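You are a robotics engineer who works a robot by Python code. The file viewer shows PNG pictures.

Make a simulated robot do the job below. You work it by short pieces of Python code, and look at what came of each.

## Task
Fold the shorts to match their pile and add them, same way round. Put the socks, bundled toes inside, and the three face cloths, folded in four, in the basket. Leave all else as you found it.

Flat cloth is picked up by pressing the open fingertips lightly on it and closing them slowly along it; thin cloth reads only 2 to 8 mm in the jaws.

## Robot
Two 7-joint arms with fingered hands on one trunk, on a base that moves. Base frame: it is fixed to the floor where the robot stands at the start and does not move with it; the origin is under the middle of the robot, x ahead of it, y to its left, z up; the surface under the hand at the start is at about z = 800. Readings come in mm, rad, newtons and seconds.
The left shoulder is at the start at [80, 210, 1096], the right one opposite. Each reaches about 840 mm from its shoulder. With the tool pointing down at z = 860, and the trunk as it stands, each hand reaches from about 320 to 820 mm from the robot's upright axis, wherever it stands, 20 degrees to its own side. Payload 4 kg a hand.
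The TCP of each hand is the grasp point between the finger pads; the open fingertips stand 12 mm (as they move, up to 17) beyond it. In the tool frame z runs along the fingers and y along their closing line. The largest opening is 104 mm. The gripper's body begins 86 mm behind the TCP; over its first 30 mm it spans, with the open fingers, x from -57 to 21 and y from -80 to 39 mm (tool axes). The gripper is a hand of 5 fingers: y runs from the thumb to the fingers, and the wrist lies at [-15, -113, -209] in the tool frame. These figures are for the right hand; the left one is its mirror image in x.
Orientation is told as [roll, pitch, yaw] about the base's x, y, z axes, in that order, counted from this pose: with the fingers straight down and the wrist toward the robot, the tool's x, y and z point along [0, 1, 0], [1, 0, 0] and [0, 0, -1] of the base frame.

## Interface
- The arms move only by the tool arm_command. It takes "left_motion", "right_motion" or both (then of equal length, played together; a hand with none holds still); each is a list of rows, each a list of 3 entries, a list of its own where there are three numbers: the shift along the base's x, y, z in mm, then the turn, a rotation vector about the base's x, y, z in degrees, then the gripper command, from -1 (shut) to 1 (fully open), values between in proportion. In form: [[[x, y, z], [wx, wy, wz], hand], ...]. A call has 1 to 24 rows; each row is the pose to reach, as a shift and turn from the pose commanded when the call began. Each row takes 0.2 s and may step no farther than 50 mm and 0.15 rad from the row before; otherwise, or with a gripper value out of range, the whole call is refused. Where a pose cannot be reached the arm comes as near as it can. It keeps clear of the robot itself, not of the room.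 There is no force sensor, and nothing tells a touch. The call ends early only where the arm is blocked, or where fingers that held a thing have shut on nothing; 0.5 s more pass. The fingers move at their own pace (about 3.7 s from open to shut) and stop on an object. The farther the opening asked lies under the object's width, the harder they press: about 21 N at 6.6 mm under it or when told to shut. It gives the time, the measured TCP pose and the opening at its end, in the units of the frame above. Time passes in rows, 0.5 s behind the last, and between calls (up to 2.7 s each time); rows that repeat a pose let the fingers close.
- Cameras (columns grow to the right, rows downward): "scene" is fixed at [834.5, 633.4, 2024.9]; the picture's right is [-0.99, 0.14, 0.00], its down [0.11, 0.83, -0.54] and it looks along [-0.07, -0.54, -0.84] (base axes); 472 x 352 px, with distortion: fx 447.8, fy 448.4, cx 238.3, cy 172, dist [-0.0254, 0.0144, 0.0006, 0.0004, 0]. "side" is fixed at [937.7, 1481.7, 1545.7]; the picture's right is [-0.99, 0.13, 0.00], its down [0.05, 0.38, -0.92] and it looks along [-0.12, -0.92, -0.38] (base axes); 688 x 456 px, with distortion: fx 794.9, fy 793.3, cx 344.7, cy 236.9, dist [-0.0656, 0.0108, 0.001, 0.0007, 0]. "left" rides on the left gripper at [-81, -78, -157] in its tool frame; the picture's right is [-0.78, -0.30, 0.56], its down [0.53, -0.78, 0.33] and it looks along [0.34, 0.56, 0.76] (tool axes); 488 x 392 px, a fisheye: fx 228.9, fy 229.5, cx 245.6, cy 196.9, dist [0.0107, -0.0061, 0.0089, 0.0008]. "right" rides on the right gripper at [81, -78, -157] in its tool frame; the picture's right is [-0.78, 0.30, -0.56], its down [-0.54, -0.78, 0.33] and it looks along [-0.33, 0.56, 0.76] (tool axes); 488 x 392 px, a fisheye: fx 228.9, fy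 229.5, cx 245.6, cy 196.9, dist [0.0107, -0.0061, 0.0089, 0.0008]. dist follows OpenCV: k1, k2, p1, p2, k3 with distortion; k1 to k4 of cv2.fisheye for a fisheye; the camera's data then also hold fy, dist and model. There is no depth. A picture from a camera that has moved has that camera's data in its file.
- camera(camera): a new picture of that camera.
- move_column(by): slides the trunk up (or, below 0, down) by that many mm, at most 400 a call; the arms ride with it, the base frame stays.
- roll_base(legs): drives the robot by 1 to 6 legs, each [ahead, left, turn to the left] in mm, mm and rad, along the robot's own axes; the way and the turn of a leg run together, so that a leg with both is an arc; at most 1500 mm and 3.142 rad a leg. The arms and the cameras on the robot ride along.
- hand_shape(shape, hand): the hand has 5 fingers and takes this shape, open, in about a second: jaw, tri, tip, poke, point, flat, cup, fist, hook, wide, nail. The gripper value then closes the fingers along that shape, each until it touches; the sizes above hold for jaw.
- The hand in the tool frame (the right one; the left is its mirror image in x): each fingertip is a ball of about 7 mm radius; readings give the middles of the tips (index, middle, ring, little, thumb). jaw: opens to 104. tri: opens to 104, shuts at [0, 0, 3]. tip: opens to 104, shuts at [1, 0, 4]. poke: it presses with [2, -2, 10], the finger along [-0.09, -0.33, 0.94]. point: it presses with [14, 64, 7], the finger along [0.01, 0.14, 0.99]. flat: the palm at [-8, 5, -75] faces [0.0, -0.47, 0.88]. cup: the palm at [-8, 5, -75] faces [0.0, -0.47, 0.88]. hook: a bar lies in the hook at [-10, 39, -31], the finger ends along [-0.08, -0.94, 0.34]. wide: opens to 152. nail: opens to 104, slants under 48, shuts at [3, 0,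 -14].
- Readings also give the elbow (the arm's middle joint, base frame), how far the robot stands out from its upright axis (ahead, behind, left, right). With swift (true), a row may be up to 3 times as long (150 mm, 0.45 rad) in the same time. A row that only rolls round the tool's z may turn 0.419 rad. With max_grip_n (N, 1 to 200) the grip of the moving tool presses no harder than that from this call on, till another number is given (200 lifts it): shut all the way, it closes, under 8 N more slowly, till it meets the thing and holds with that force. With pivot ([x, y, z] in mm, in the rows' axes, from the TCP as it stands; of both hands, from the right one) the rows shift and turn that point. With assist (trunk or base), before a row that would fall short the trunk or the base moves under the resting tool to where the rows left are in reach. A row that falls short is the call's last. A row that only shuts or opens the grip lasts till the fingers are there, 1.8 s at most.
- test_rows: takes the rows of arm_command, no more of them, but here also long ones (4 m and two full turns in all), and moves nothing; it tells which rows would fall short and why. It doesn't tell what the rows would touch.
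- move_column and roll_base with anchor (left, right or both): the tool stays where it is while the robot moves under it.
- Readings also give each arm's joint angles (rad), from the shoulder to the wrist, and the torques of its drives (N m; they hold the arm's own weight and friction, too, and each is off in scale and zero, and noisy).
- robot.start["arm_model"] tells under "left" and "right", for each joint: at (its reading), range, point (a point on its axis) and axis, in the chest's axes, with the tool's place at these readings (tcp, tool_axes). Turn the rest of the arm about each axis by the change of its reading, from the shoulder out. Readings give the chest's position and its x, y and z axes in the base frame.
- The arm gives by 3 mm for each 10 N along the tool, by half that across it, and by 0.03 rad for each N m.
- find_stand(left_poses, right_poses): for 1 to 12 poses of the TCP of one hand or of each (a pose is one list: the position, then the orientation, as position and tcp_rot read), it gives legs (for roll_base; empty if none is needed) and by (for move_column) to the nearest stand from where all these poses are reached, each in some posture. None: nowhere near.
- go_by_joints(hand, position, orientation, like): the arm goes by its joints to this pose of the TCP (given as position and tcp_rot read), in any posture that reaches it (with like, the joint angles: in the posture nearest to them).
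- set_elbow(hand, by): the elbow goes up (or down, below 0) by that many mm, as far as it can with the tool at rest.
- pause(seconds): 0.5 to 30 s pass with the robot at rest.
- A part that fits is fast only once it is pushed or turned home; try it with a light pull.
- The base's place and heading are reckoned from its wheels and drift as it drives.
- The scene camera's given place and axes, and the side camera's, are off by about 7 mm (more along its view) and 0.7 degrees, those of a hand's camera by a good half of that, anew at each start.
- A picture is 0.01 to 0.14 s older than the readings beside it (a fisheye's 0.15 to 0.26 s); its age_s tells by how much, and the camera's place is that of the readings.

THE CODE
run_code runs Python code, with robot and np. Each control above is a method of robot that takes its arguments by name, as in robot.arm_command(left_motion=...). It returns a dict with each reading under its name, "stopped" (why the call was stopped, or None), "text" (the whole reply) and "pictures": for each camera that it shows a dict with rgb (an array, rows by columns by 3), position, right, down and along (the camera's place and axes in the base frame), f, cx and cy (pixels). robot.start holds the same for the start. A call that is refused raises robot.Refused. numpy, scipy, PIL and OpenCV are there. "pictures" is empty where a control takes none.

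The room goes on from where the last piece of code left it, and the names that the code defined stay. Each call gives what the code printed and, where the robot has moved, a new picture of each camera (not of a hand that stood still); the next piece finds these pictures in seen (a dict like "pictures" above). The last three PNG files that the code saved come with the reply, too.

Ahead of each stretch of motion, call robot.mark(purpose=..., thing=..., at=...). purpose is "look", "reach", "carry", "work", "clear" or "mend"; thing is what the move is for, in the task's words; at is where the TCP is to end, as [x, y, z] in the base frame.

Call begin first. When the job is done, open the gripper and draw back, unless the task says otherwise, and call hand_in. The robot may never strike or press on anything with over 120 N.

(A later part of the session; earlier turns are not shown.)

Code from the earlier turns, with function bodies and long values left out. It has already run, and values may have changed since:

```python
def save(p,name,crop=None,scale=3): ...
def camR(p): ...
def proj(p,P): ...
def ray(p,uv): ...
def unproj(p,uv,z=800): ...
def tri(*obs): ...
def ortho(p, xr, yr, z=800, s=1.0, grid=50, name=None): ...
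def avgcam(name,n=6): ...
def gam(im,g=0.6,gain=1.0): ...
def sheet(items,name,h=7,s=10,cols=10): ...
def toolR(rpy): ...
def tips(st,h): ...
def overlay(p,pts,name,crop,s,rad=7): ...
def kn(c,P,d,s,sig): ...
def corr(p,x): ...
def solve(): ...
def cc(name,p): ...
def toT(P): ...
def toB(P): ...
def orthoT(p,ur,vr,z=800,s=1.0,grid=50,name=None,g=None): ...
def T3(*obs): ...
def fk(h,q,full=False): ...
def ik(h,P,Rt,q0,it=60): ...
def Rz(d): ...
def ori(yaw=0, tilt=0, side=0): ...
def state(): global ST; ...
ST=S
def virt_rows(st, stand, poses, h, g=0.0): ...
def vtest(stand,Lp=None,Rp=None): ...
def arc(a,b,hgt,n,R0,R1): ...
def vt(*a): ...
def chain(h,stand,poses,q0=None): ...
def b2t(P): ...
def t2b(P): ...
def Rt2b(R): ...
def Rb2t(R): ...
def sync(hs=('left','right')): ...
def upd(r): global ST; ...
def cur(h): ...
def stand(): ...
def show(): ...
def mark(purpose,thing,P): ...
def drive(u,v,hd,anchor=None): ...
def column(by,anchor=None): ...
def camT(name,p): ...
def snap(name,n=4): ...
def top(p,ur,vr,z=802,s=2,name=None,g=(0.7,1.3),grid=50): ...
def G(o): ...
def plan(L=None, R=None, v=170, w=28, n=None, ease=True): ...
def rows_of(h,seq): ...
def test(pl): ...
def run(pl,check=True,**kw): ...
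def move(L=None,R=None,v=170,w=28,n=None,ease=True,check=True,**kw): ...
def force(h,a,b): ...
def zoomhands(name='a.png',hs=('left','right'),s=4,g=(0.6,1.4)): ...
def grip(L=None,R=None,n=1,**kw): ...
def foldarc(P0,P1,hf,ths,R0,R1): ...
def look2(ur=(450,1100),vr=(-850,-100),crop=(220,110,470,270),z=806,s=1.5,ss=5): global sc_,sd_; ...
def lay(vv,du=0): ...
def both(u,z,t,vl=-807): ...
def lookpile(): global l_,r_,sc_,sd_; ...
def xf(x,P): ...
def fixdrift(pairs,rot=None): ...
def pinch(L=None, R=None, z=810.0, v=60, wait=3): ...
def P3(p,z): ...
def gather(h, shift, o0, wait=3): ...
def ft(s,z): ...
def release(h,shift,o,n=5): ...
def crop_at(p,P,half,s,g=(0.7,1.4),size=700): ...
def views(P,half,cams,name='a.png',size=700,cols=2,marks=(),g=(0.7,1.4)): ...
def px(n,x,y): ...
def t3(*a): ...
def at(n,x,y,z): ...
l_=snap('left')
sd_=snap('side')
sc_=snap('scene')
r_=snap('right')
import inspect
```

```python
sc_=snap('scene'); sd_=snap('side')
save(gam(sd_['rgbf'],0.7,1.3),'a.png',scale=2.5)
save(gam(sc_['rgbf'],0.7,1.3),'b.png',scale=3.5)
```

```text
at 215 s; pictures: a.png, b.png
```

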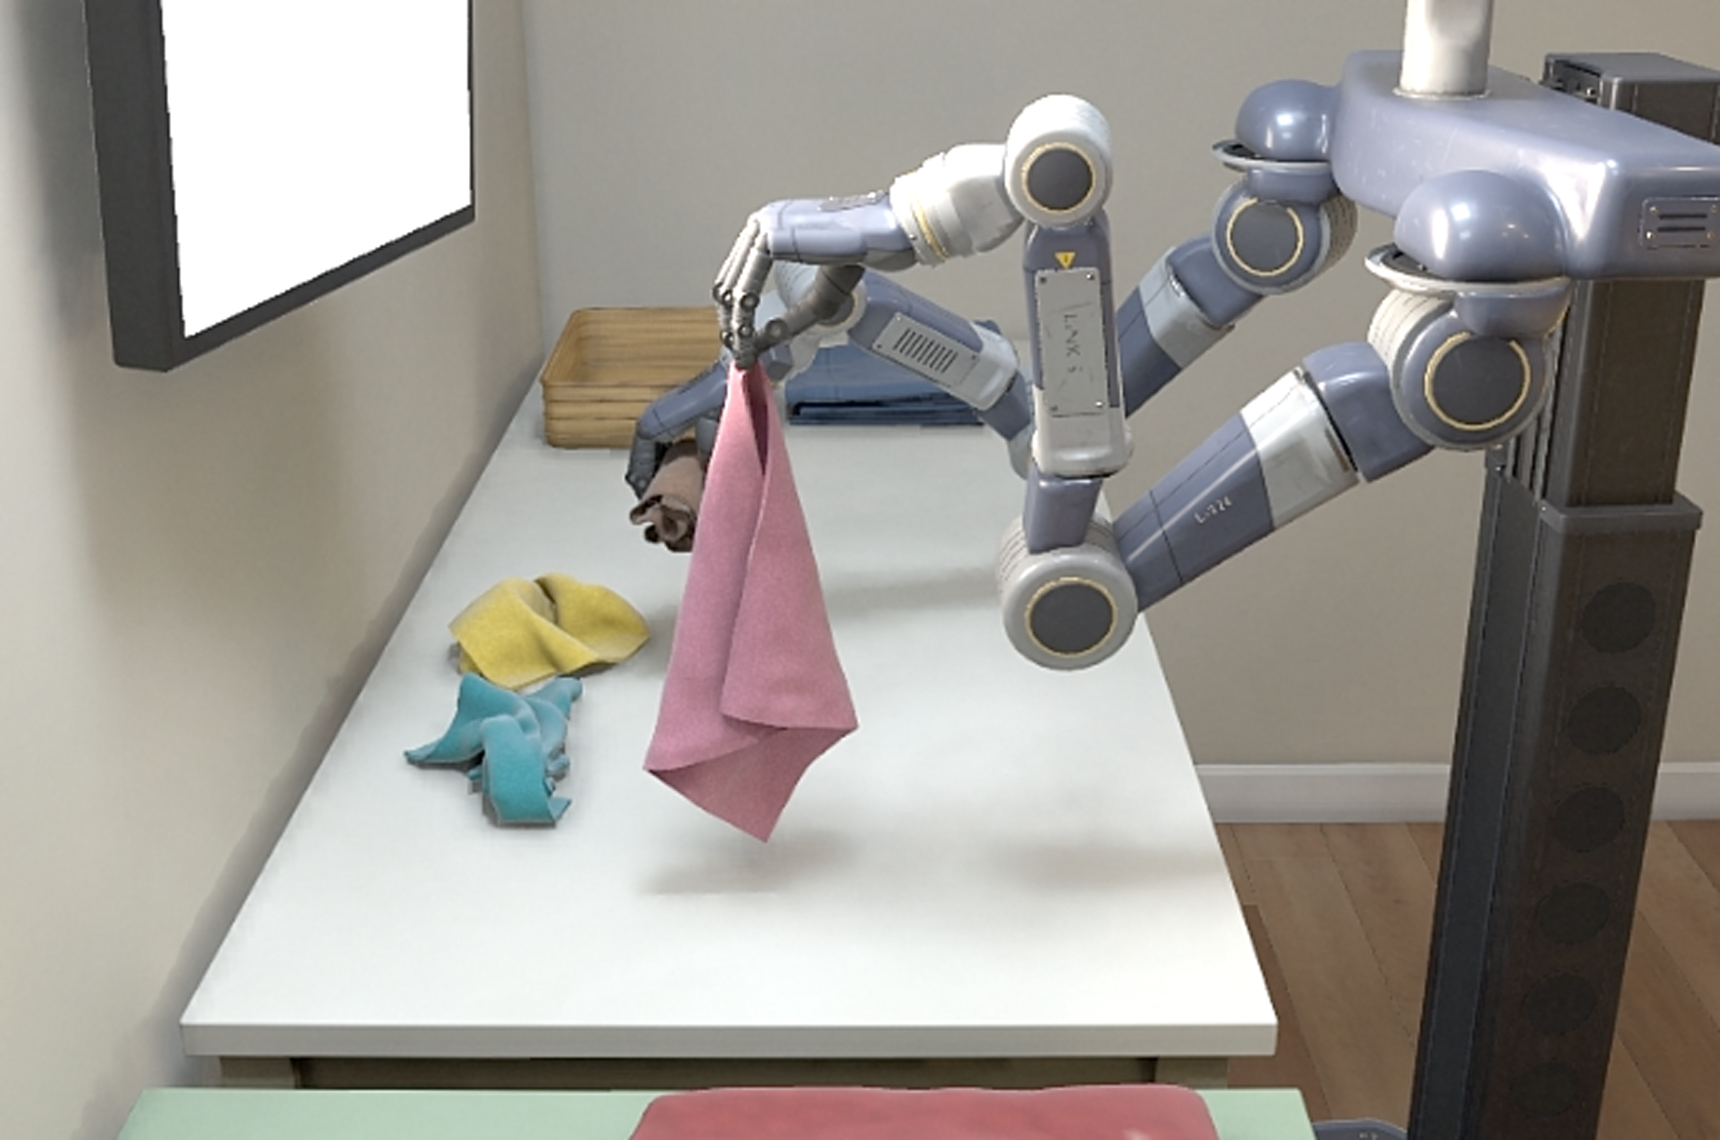

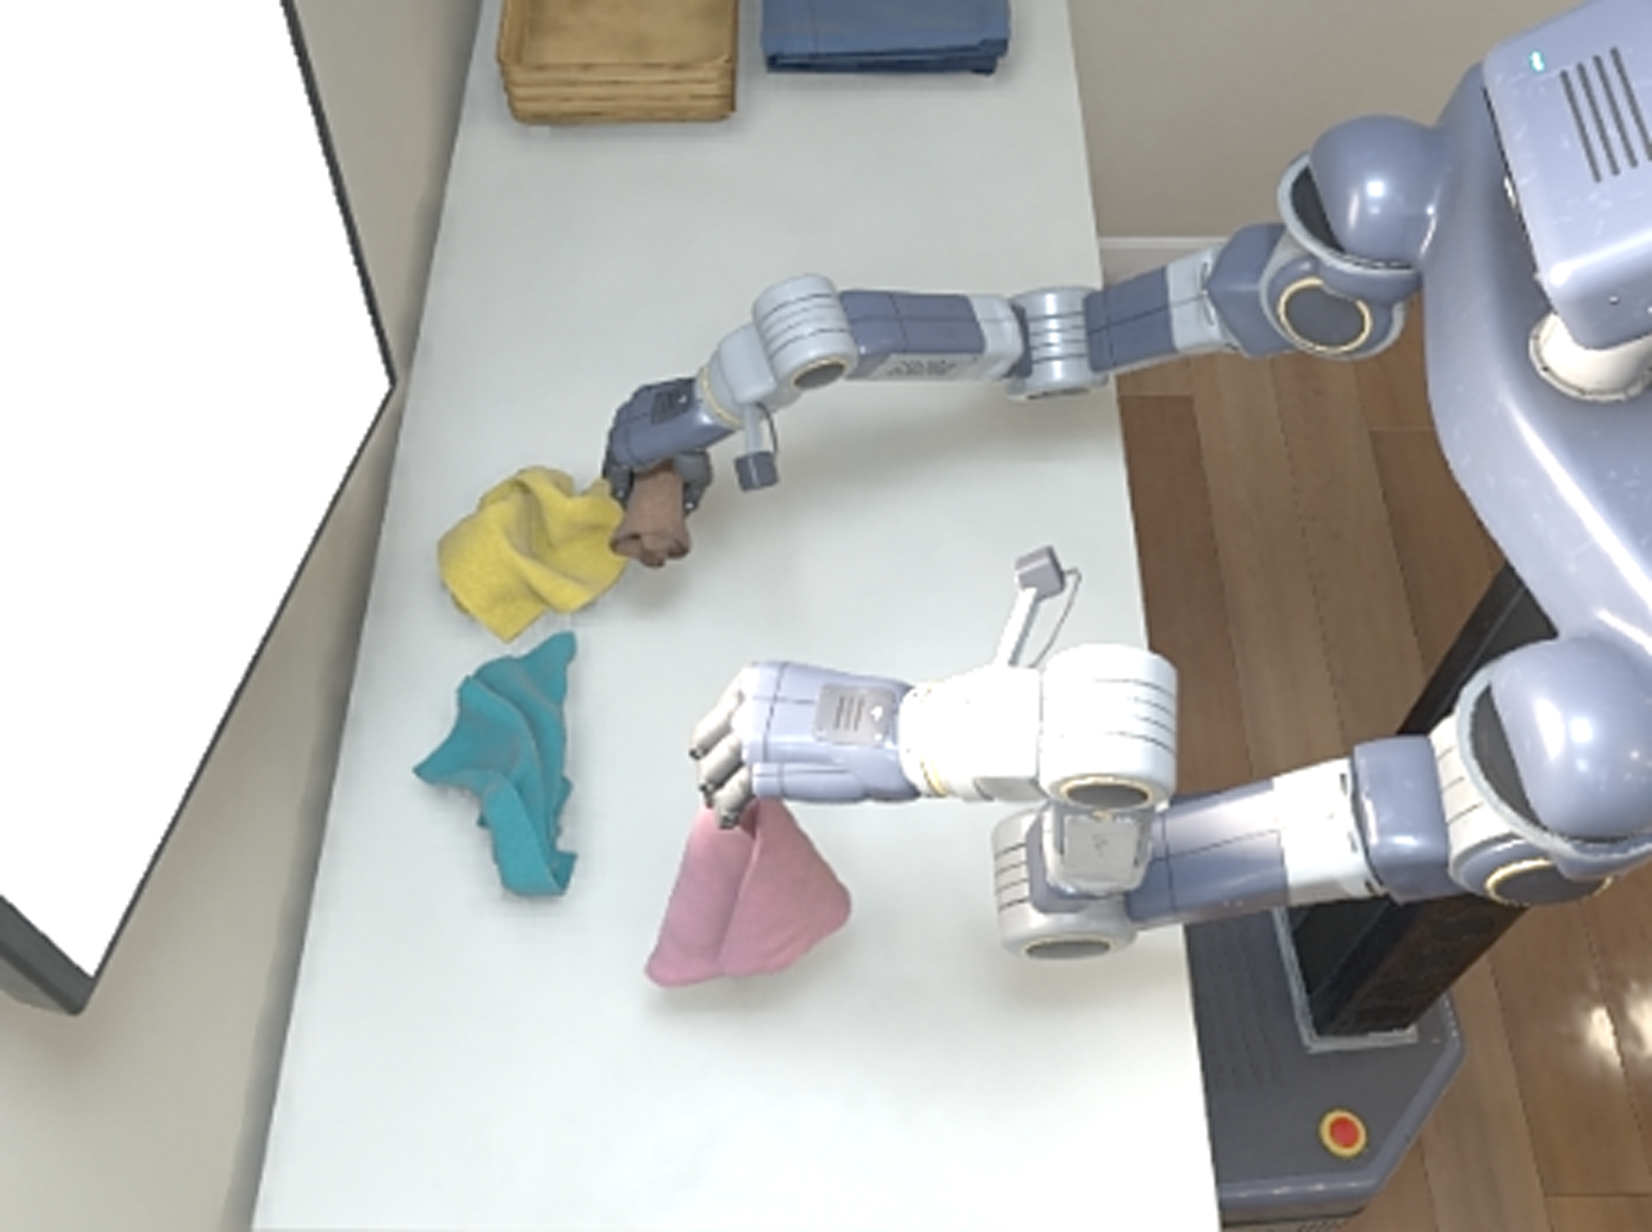

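```python
l_=snap('left'); r_=snap('right')
views((800,330,1185),60,[('side',sd_),('left',l_),('right',r_),('scene',sc_)],'a.png',size=700,cols=2)
views((795,330,1010),200,[('side',sd_),('left',l_),('right',r_),('scene',sc_)],'b.png',size=900,cols=2)
save(gam(l_['rgbf'],0.7,1.3),'c.png',scale=3)
```

```text
at 215 s; pictures: a.png, b.png, c.png
```

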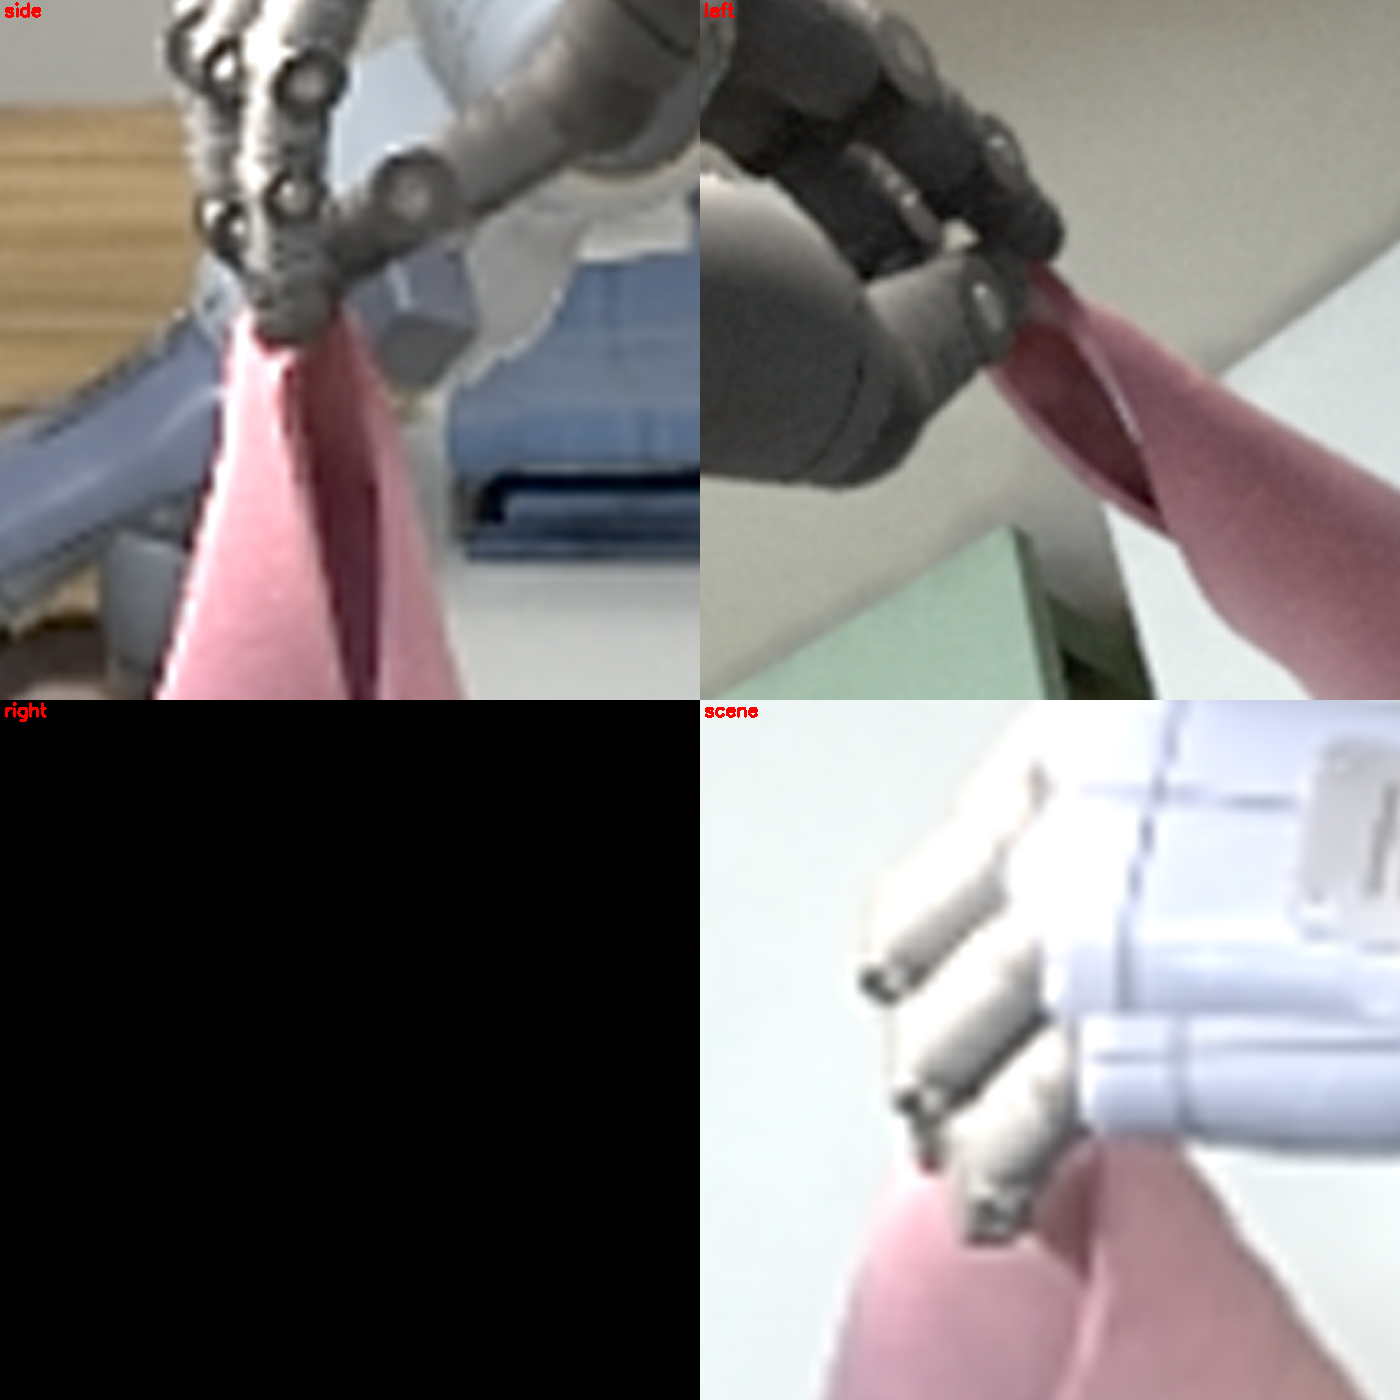

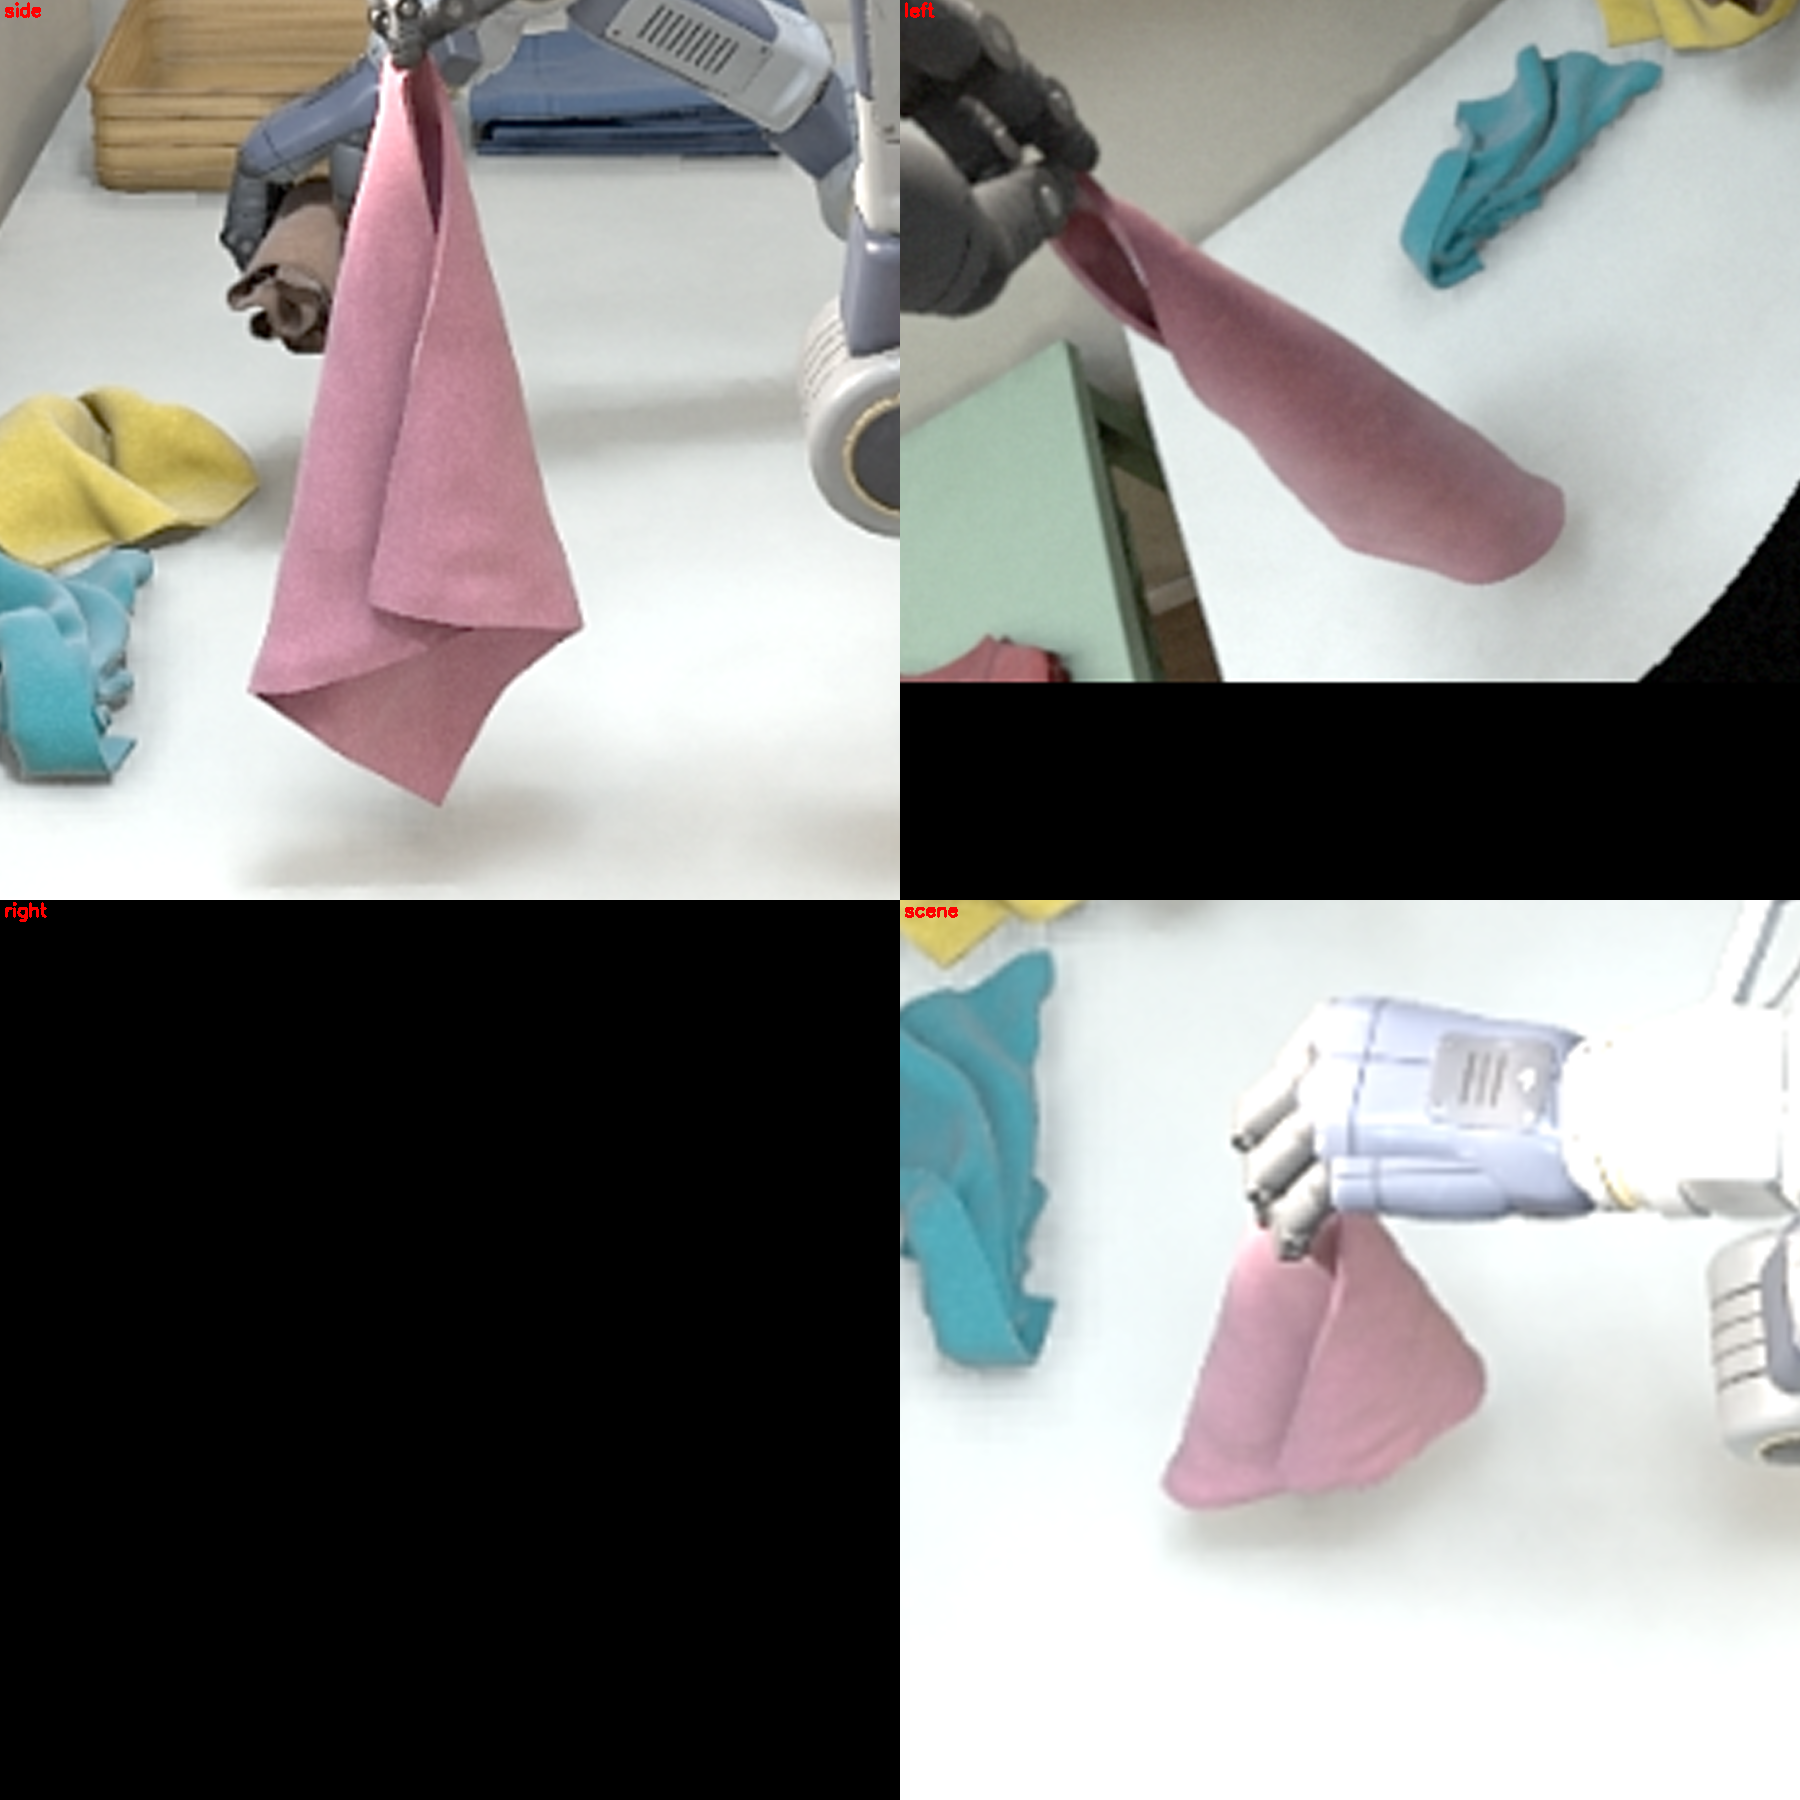

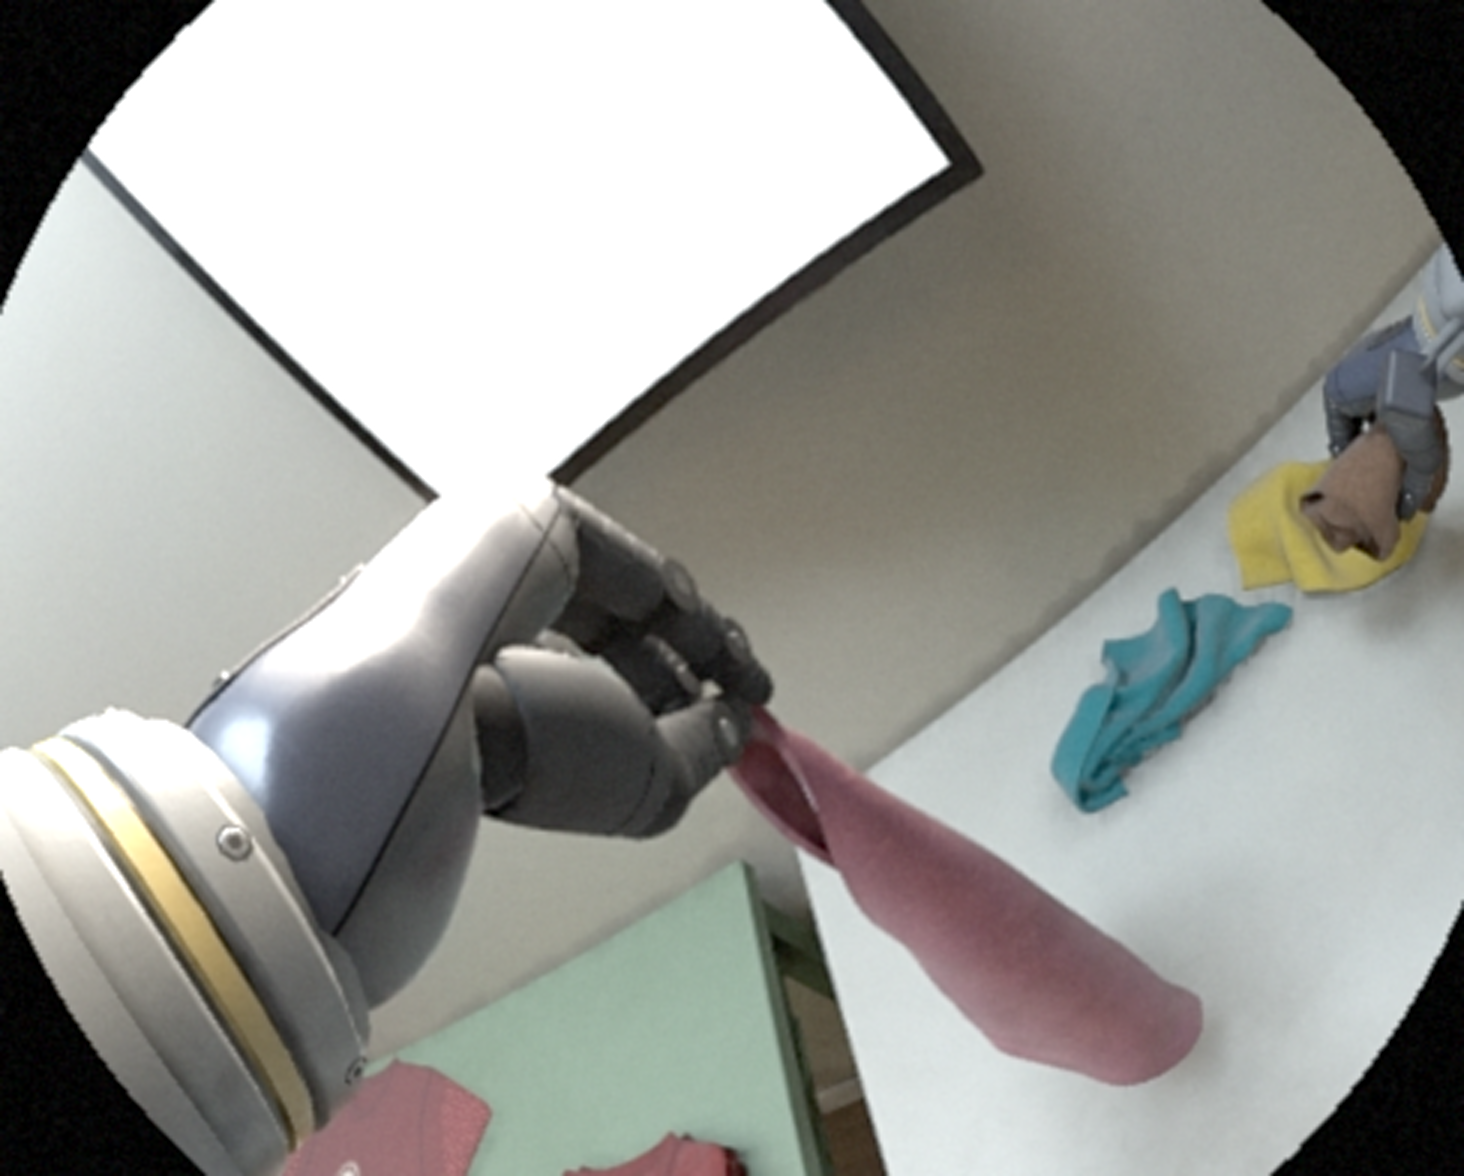

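```python
print('A',t3(('side',370,603),('scene',1280,1487),('left',1345,545)))
print('A ss',t3(('side',370,603),('scene',1280,1487)))
print('fold robot side',t3(('side',583,627),('scene',1487,1385)))
print('fold wall side',t3(('side',250,692),('scene',1163,1487)))
print('cross',t3(('side',438,235),('scene',1335,1280)))
for st in [(320,-690,0,1200),(320,-640,-5,1200),(310,-600,-10,1200),(300,-560,-15,1200),(300,-520,-20,1200)]:
    print(st,vt(st,None,[((1000,-950,950),ori(-10,8)),((1035,-960,830),ori(-10,8))]))
    print(st,vt(st,None,[((1000,-950,950),ori(-10,8)),((980,-970,830),ori(-10,3))]))
```

```text
A (array([815.4, 367. , 941.5]), [17.6, 13.2, 29.5])
A ss (array([828.3, 372.9, 955.3]), [0.8, 0.8])
fold robot side (array([735.5, 307.6, 911.4]), [1.0, 1.0])
fold wall side (array([886.5, 354.6, 901.8]), [0.3, 0.3])
cross (array([ 796.9,  343.3, 1115.6]), [0.6, 0.6])
(320, -690, 0, 1200) every row is in reach
(320, -690, 0, 1200) every row is in reach
(320, -640, -5, 1200) every row is in reach
(320, -640, -5, 1200) every row is in reach
(310, -600, -10, 1200) every row is in reach
(310, -600, -10, 1200) every row is in reach
(300, -560, -15, 1200) right hand would fall short: row 2 (row 2: joint 4 at its end (1 is at the shoulder); short by 32.0 mm and 0.0 rad; the last pose is in reach with the trunk moved by -100.0 mm; with assist the robot looks for a place from which the rows are in reach)
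(300, -560, -15, 1200) every row is in reach
(300, -520, -20, 1200) right hand would fall short: row 2 (row 2: joint 4 at its end (1 is at the shoulder); short by 95.0 mm and 0.0 rad; no clear posture reaches the last pose from here; it does with the base 100.0 mm ahead and 0.0 to the left; with assist the robot looks for a place from which the rows are in reach)
(300, -520, -20, 1200) right hand would fall short: row 2 (row 2: joint 4 at its end (1 is at the shoulder); short by 50.0 mm and 0.035 rad; the last pose is in reach with the trunk moved by -100.0 mm; with assist the robot looks for a place from which the rows are in reach)
at 215 s; pictures: scene, side
```

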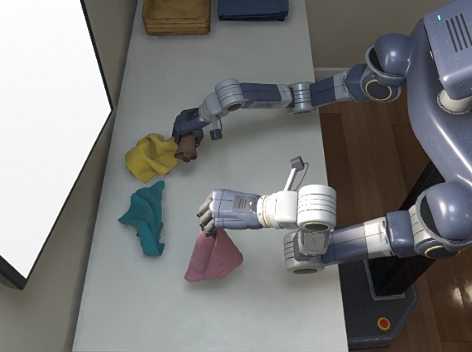

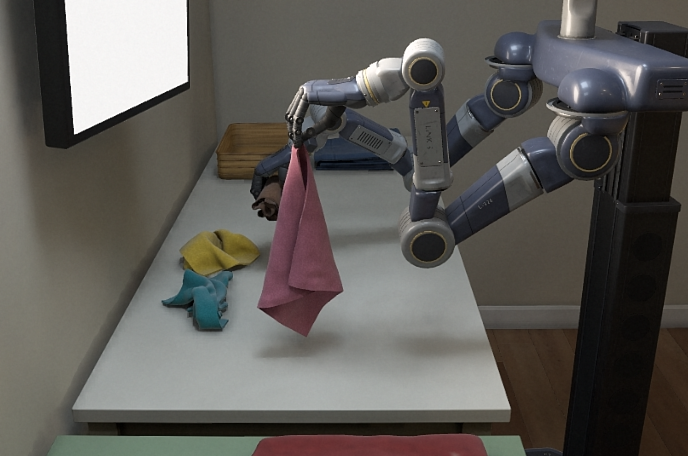

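```python
mark('carry','socks',(866,-920,950))
r=drive(310,-600,-10); print(r['stopped']); show()
sc_=snap('scene'); sd_=snap('side'); r_=snap('right'); l_=snap('left')
top(r_,(800,1180),(-1120,-620),z=883,s=2,name='a.png')
top(sc_,(800,1180),(-1120,-620),z=883,s=2,name='b.png')
save(gam(sd_['rgbf'],0.7,1.3),'c.png',crop=(180,20,560,300),scale=4)
```

```text
None
left tcp [ 869.4 -555.  1200.3] err [0. 0. 0.] open 0.0 elbow [ 669. -490. 1035.] q [-0.13  1.06  0.15  1.97  0.13 -1.91 -0.16] tq [ 1.63 11.85 -0.43  1.51  0.18  1.2   0.28]
right tcp [ 861.8 -930.8  950.3] err [0. 0. 0.] open 13.5 elbow [ 496. -980.  990.] q [ 0.58  0.84 -0.83  1.57  0.33 -1.49  0.49] tq [ 0.36 11.37  2.76  4.5  -0.41  0.98  0.11]
stand [ 312.8 -600.3  -10.9 1200.3] t 236.7
at 239 s; pictures: scene, right, left, side, a.png, b.png, c.png
```

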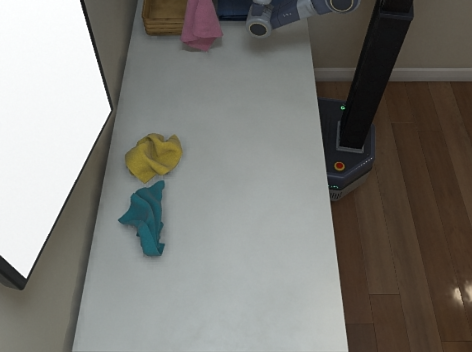

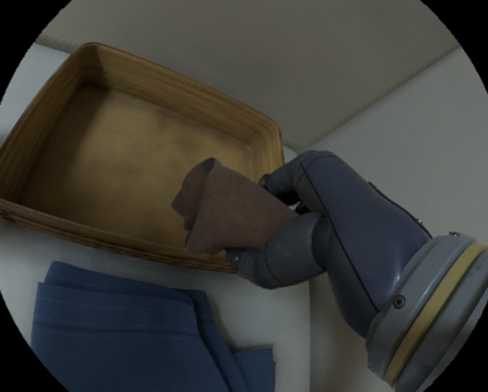

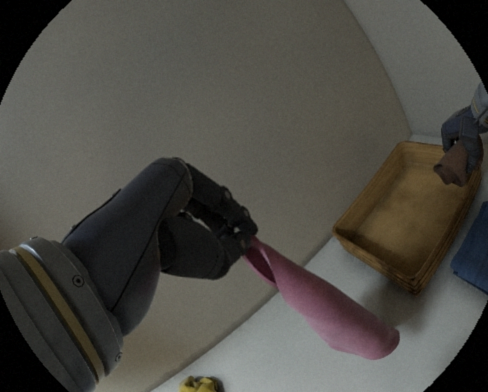

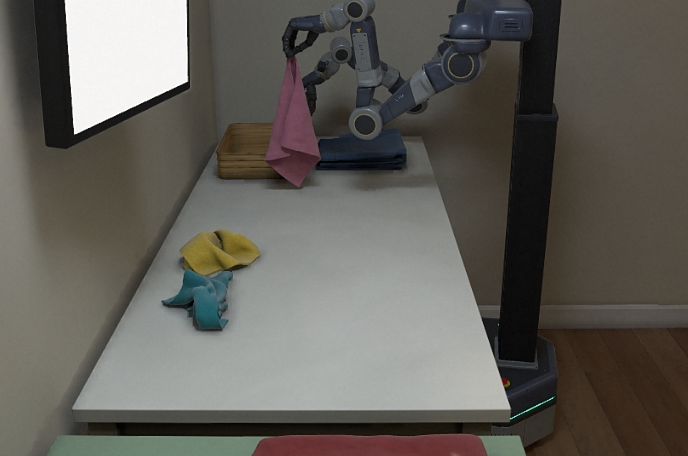

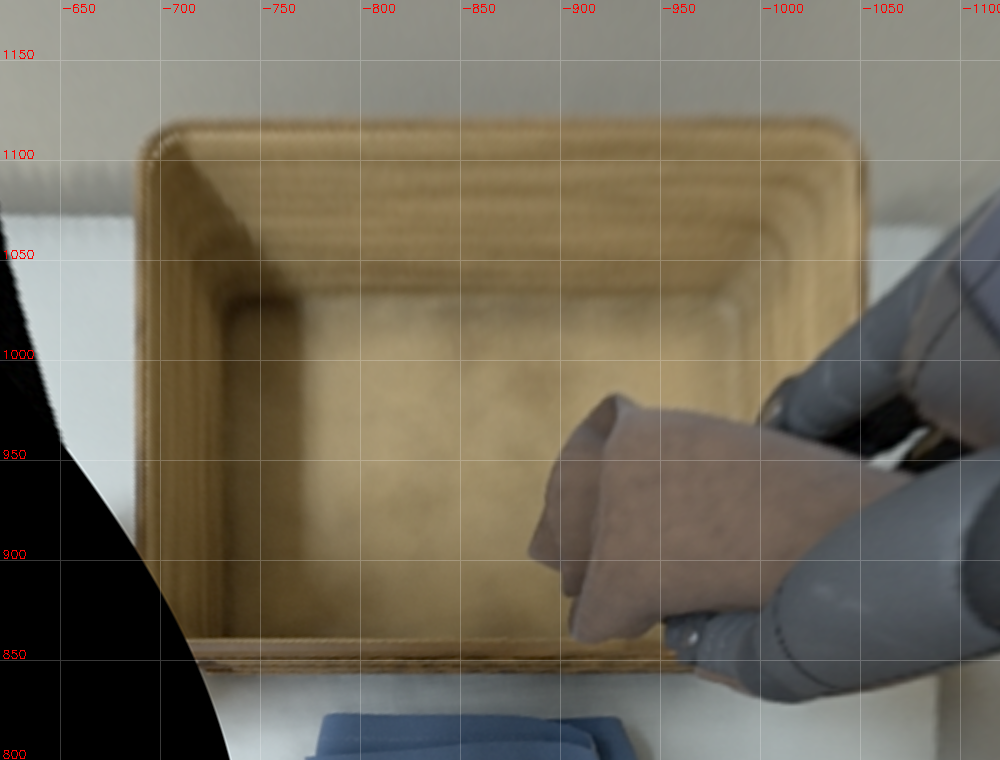

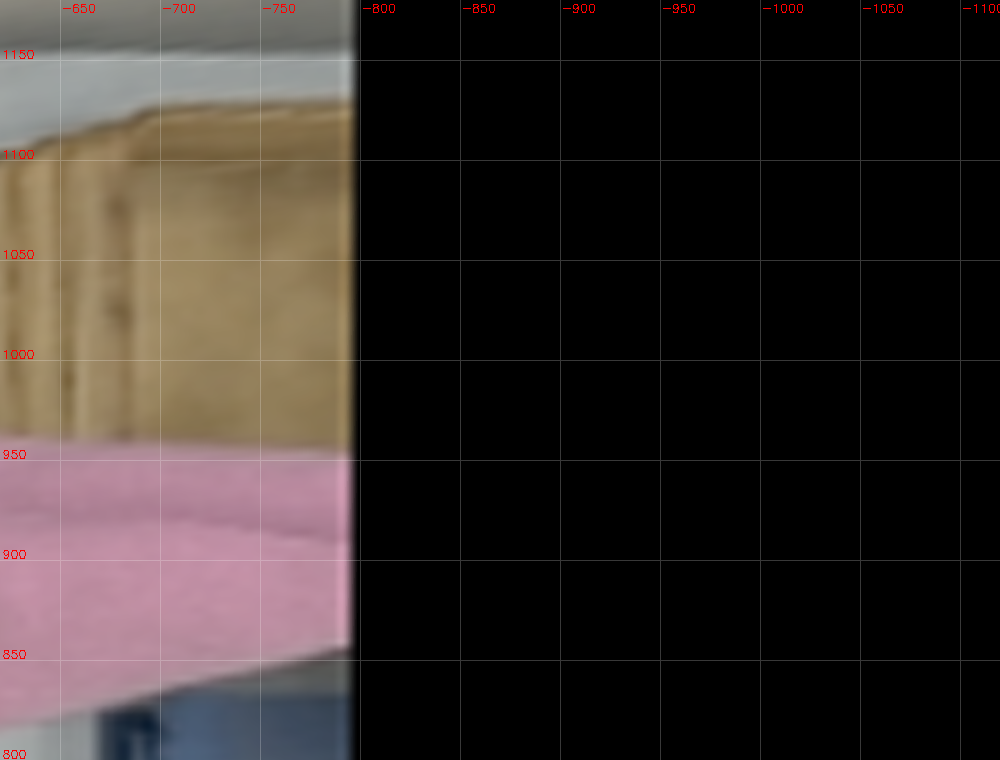

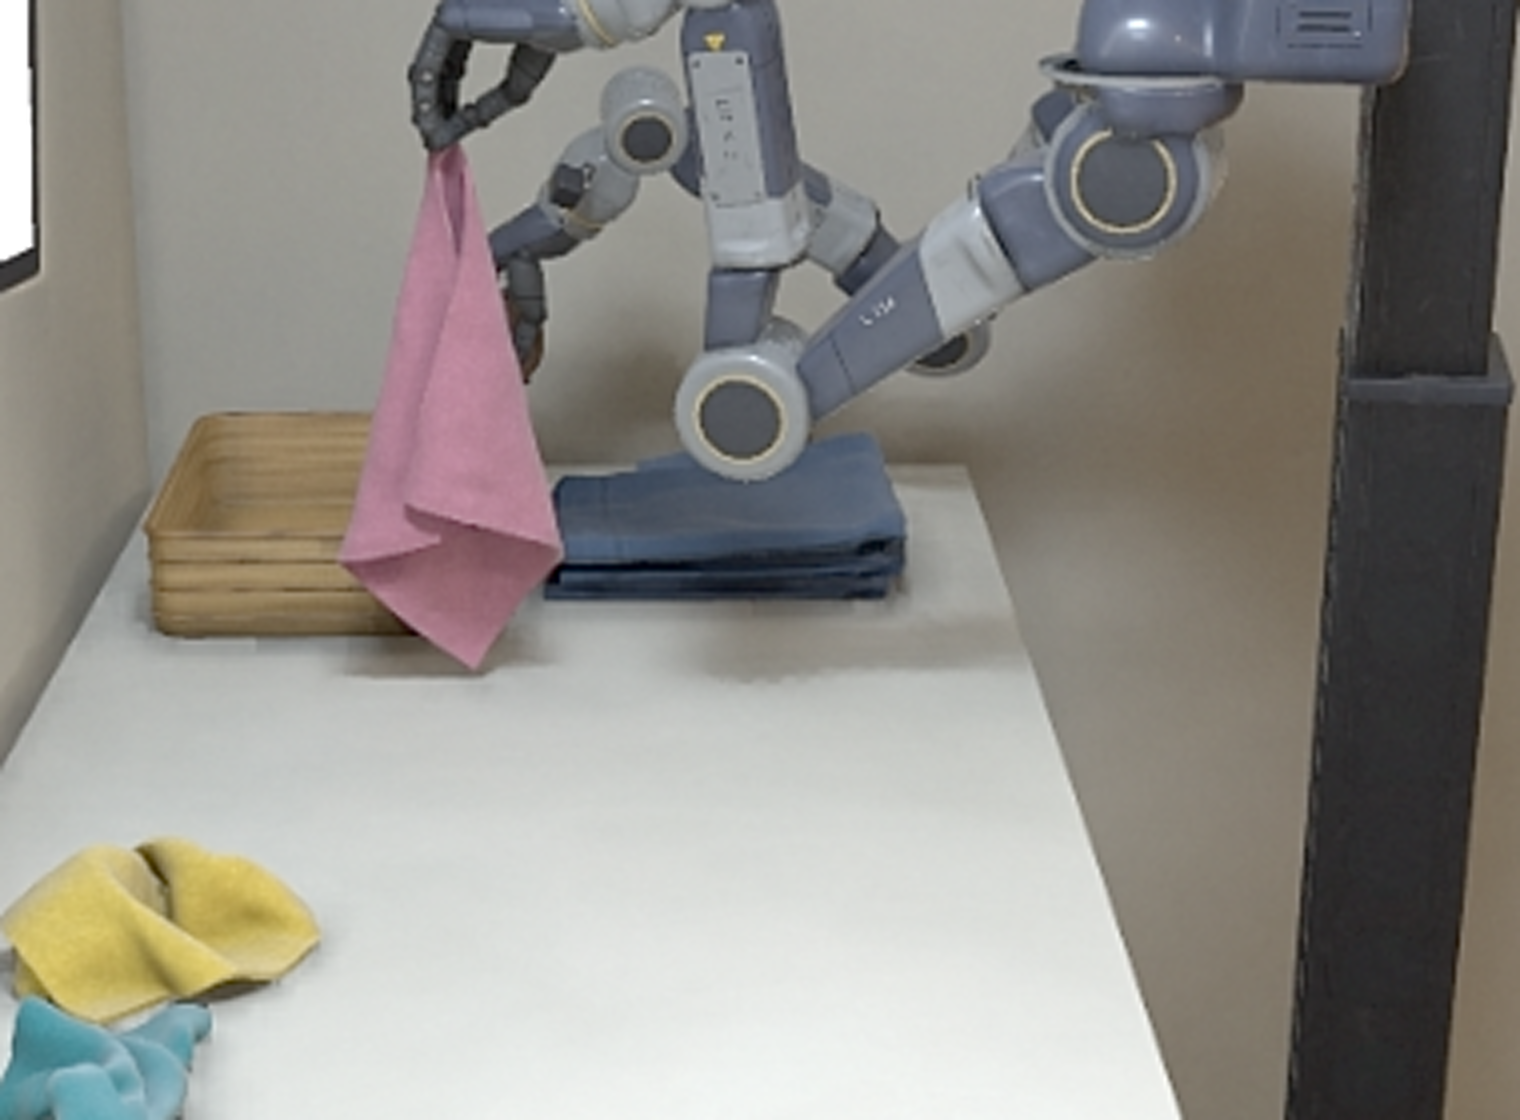

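```python
fixdrift([((1121,-688),(1128,-682)),((1122,-1054),(1128,-1048)),((851,-688),(858,-682))],rot=0)
print(stand())
Rk=ori(-7,3)
mark('carry','socks',(1032,-957,826))
s0=dict(ST)
move(R=[((985,-950,940),ori(-9,4)),((1028,-957,880),Rk),((1032,-957,826),Rk)],v=160); show()
print(force('right',s0,ST), tips(ST,'right')[:,2]-7)
r_=snap('right'); l_=snap('left')
save(gam(r_['rgbf'],0.6,1.3),'a.png',scale=3)
views((1030,-950,830),160,[('left',l_),('side',snap('side'))],'b.png',size=800)
```

```text
drift [ 2.66 16.8   0.7 ] res 0.6666666666667425
[ 319.47 -594.28  -10.9  1200.3 ]
left tcp [ 876.4 -548.3 1200.1] err [ 0.3  0.7 -0.2] open 0.0 elbow [ 675. -484. 1035.] q [-0.13  1.06  0.15  1.98  0.13 -1.91 -0.16] tq [ 1.35 11.72 -0.19  1.28  0.16  1.15  0.29]
right tcp [1032.1 -956.1  826.1] err [0.1 0.9 0.1] open 13.5 elbow [ 607. -917. 1065.] q [ 0.15  1.16 -0.65  0.31  0.62 -0.7  -0.04] tq [ 0.71 17.38  0.46  5.39  0.07  1.    0.17]
stand [ 319.4 -594.1  -10.9 1200.3] t 241.4
[ 5.04  1.45 -9.84] [815.91 815.72 818.83 831.12 815.29]
at 241 s; pictures: scene, right, side, a.png, b.png
```

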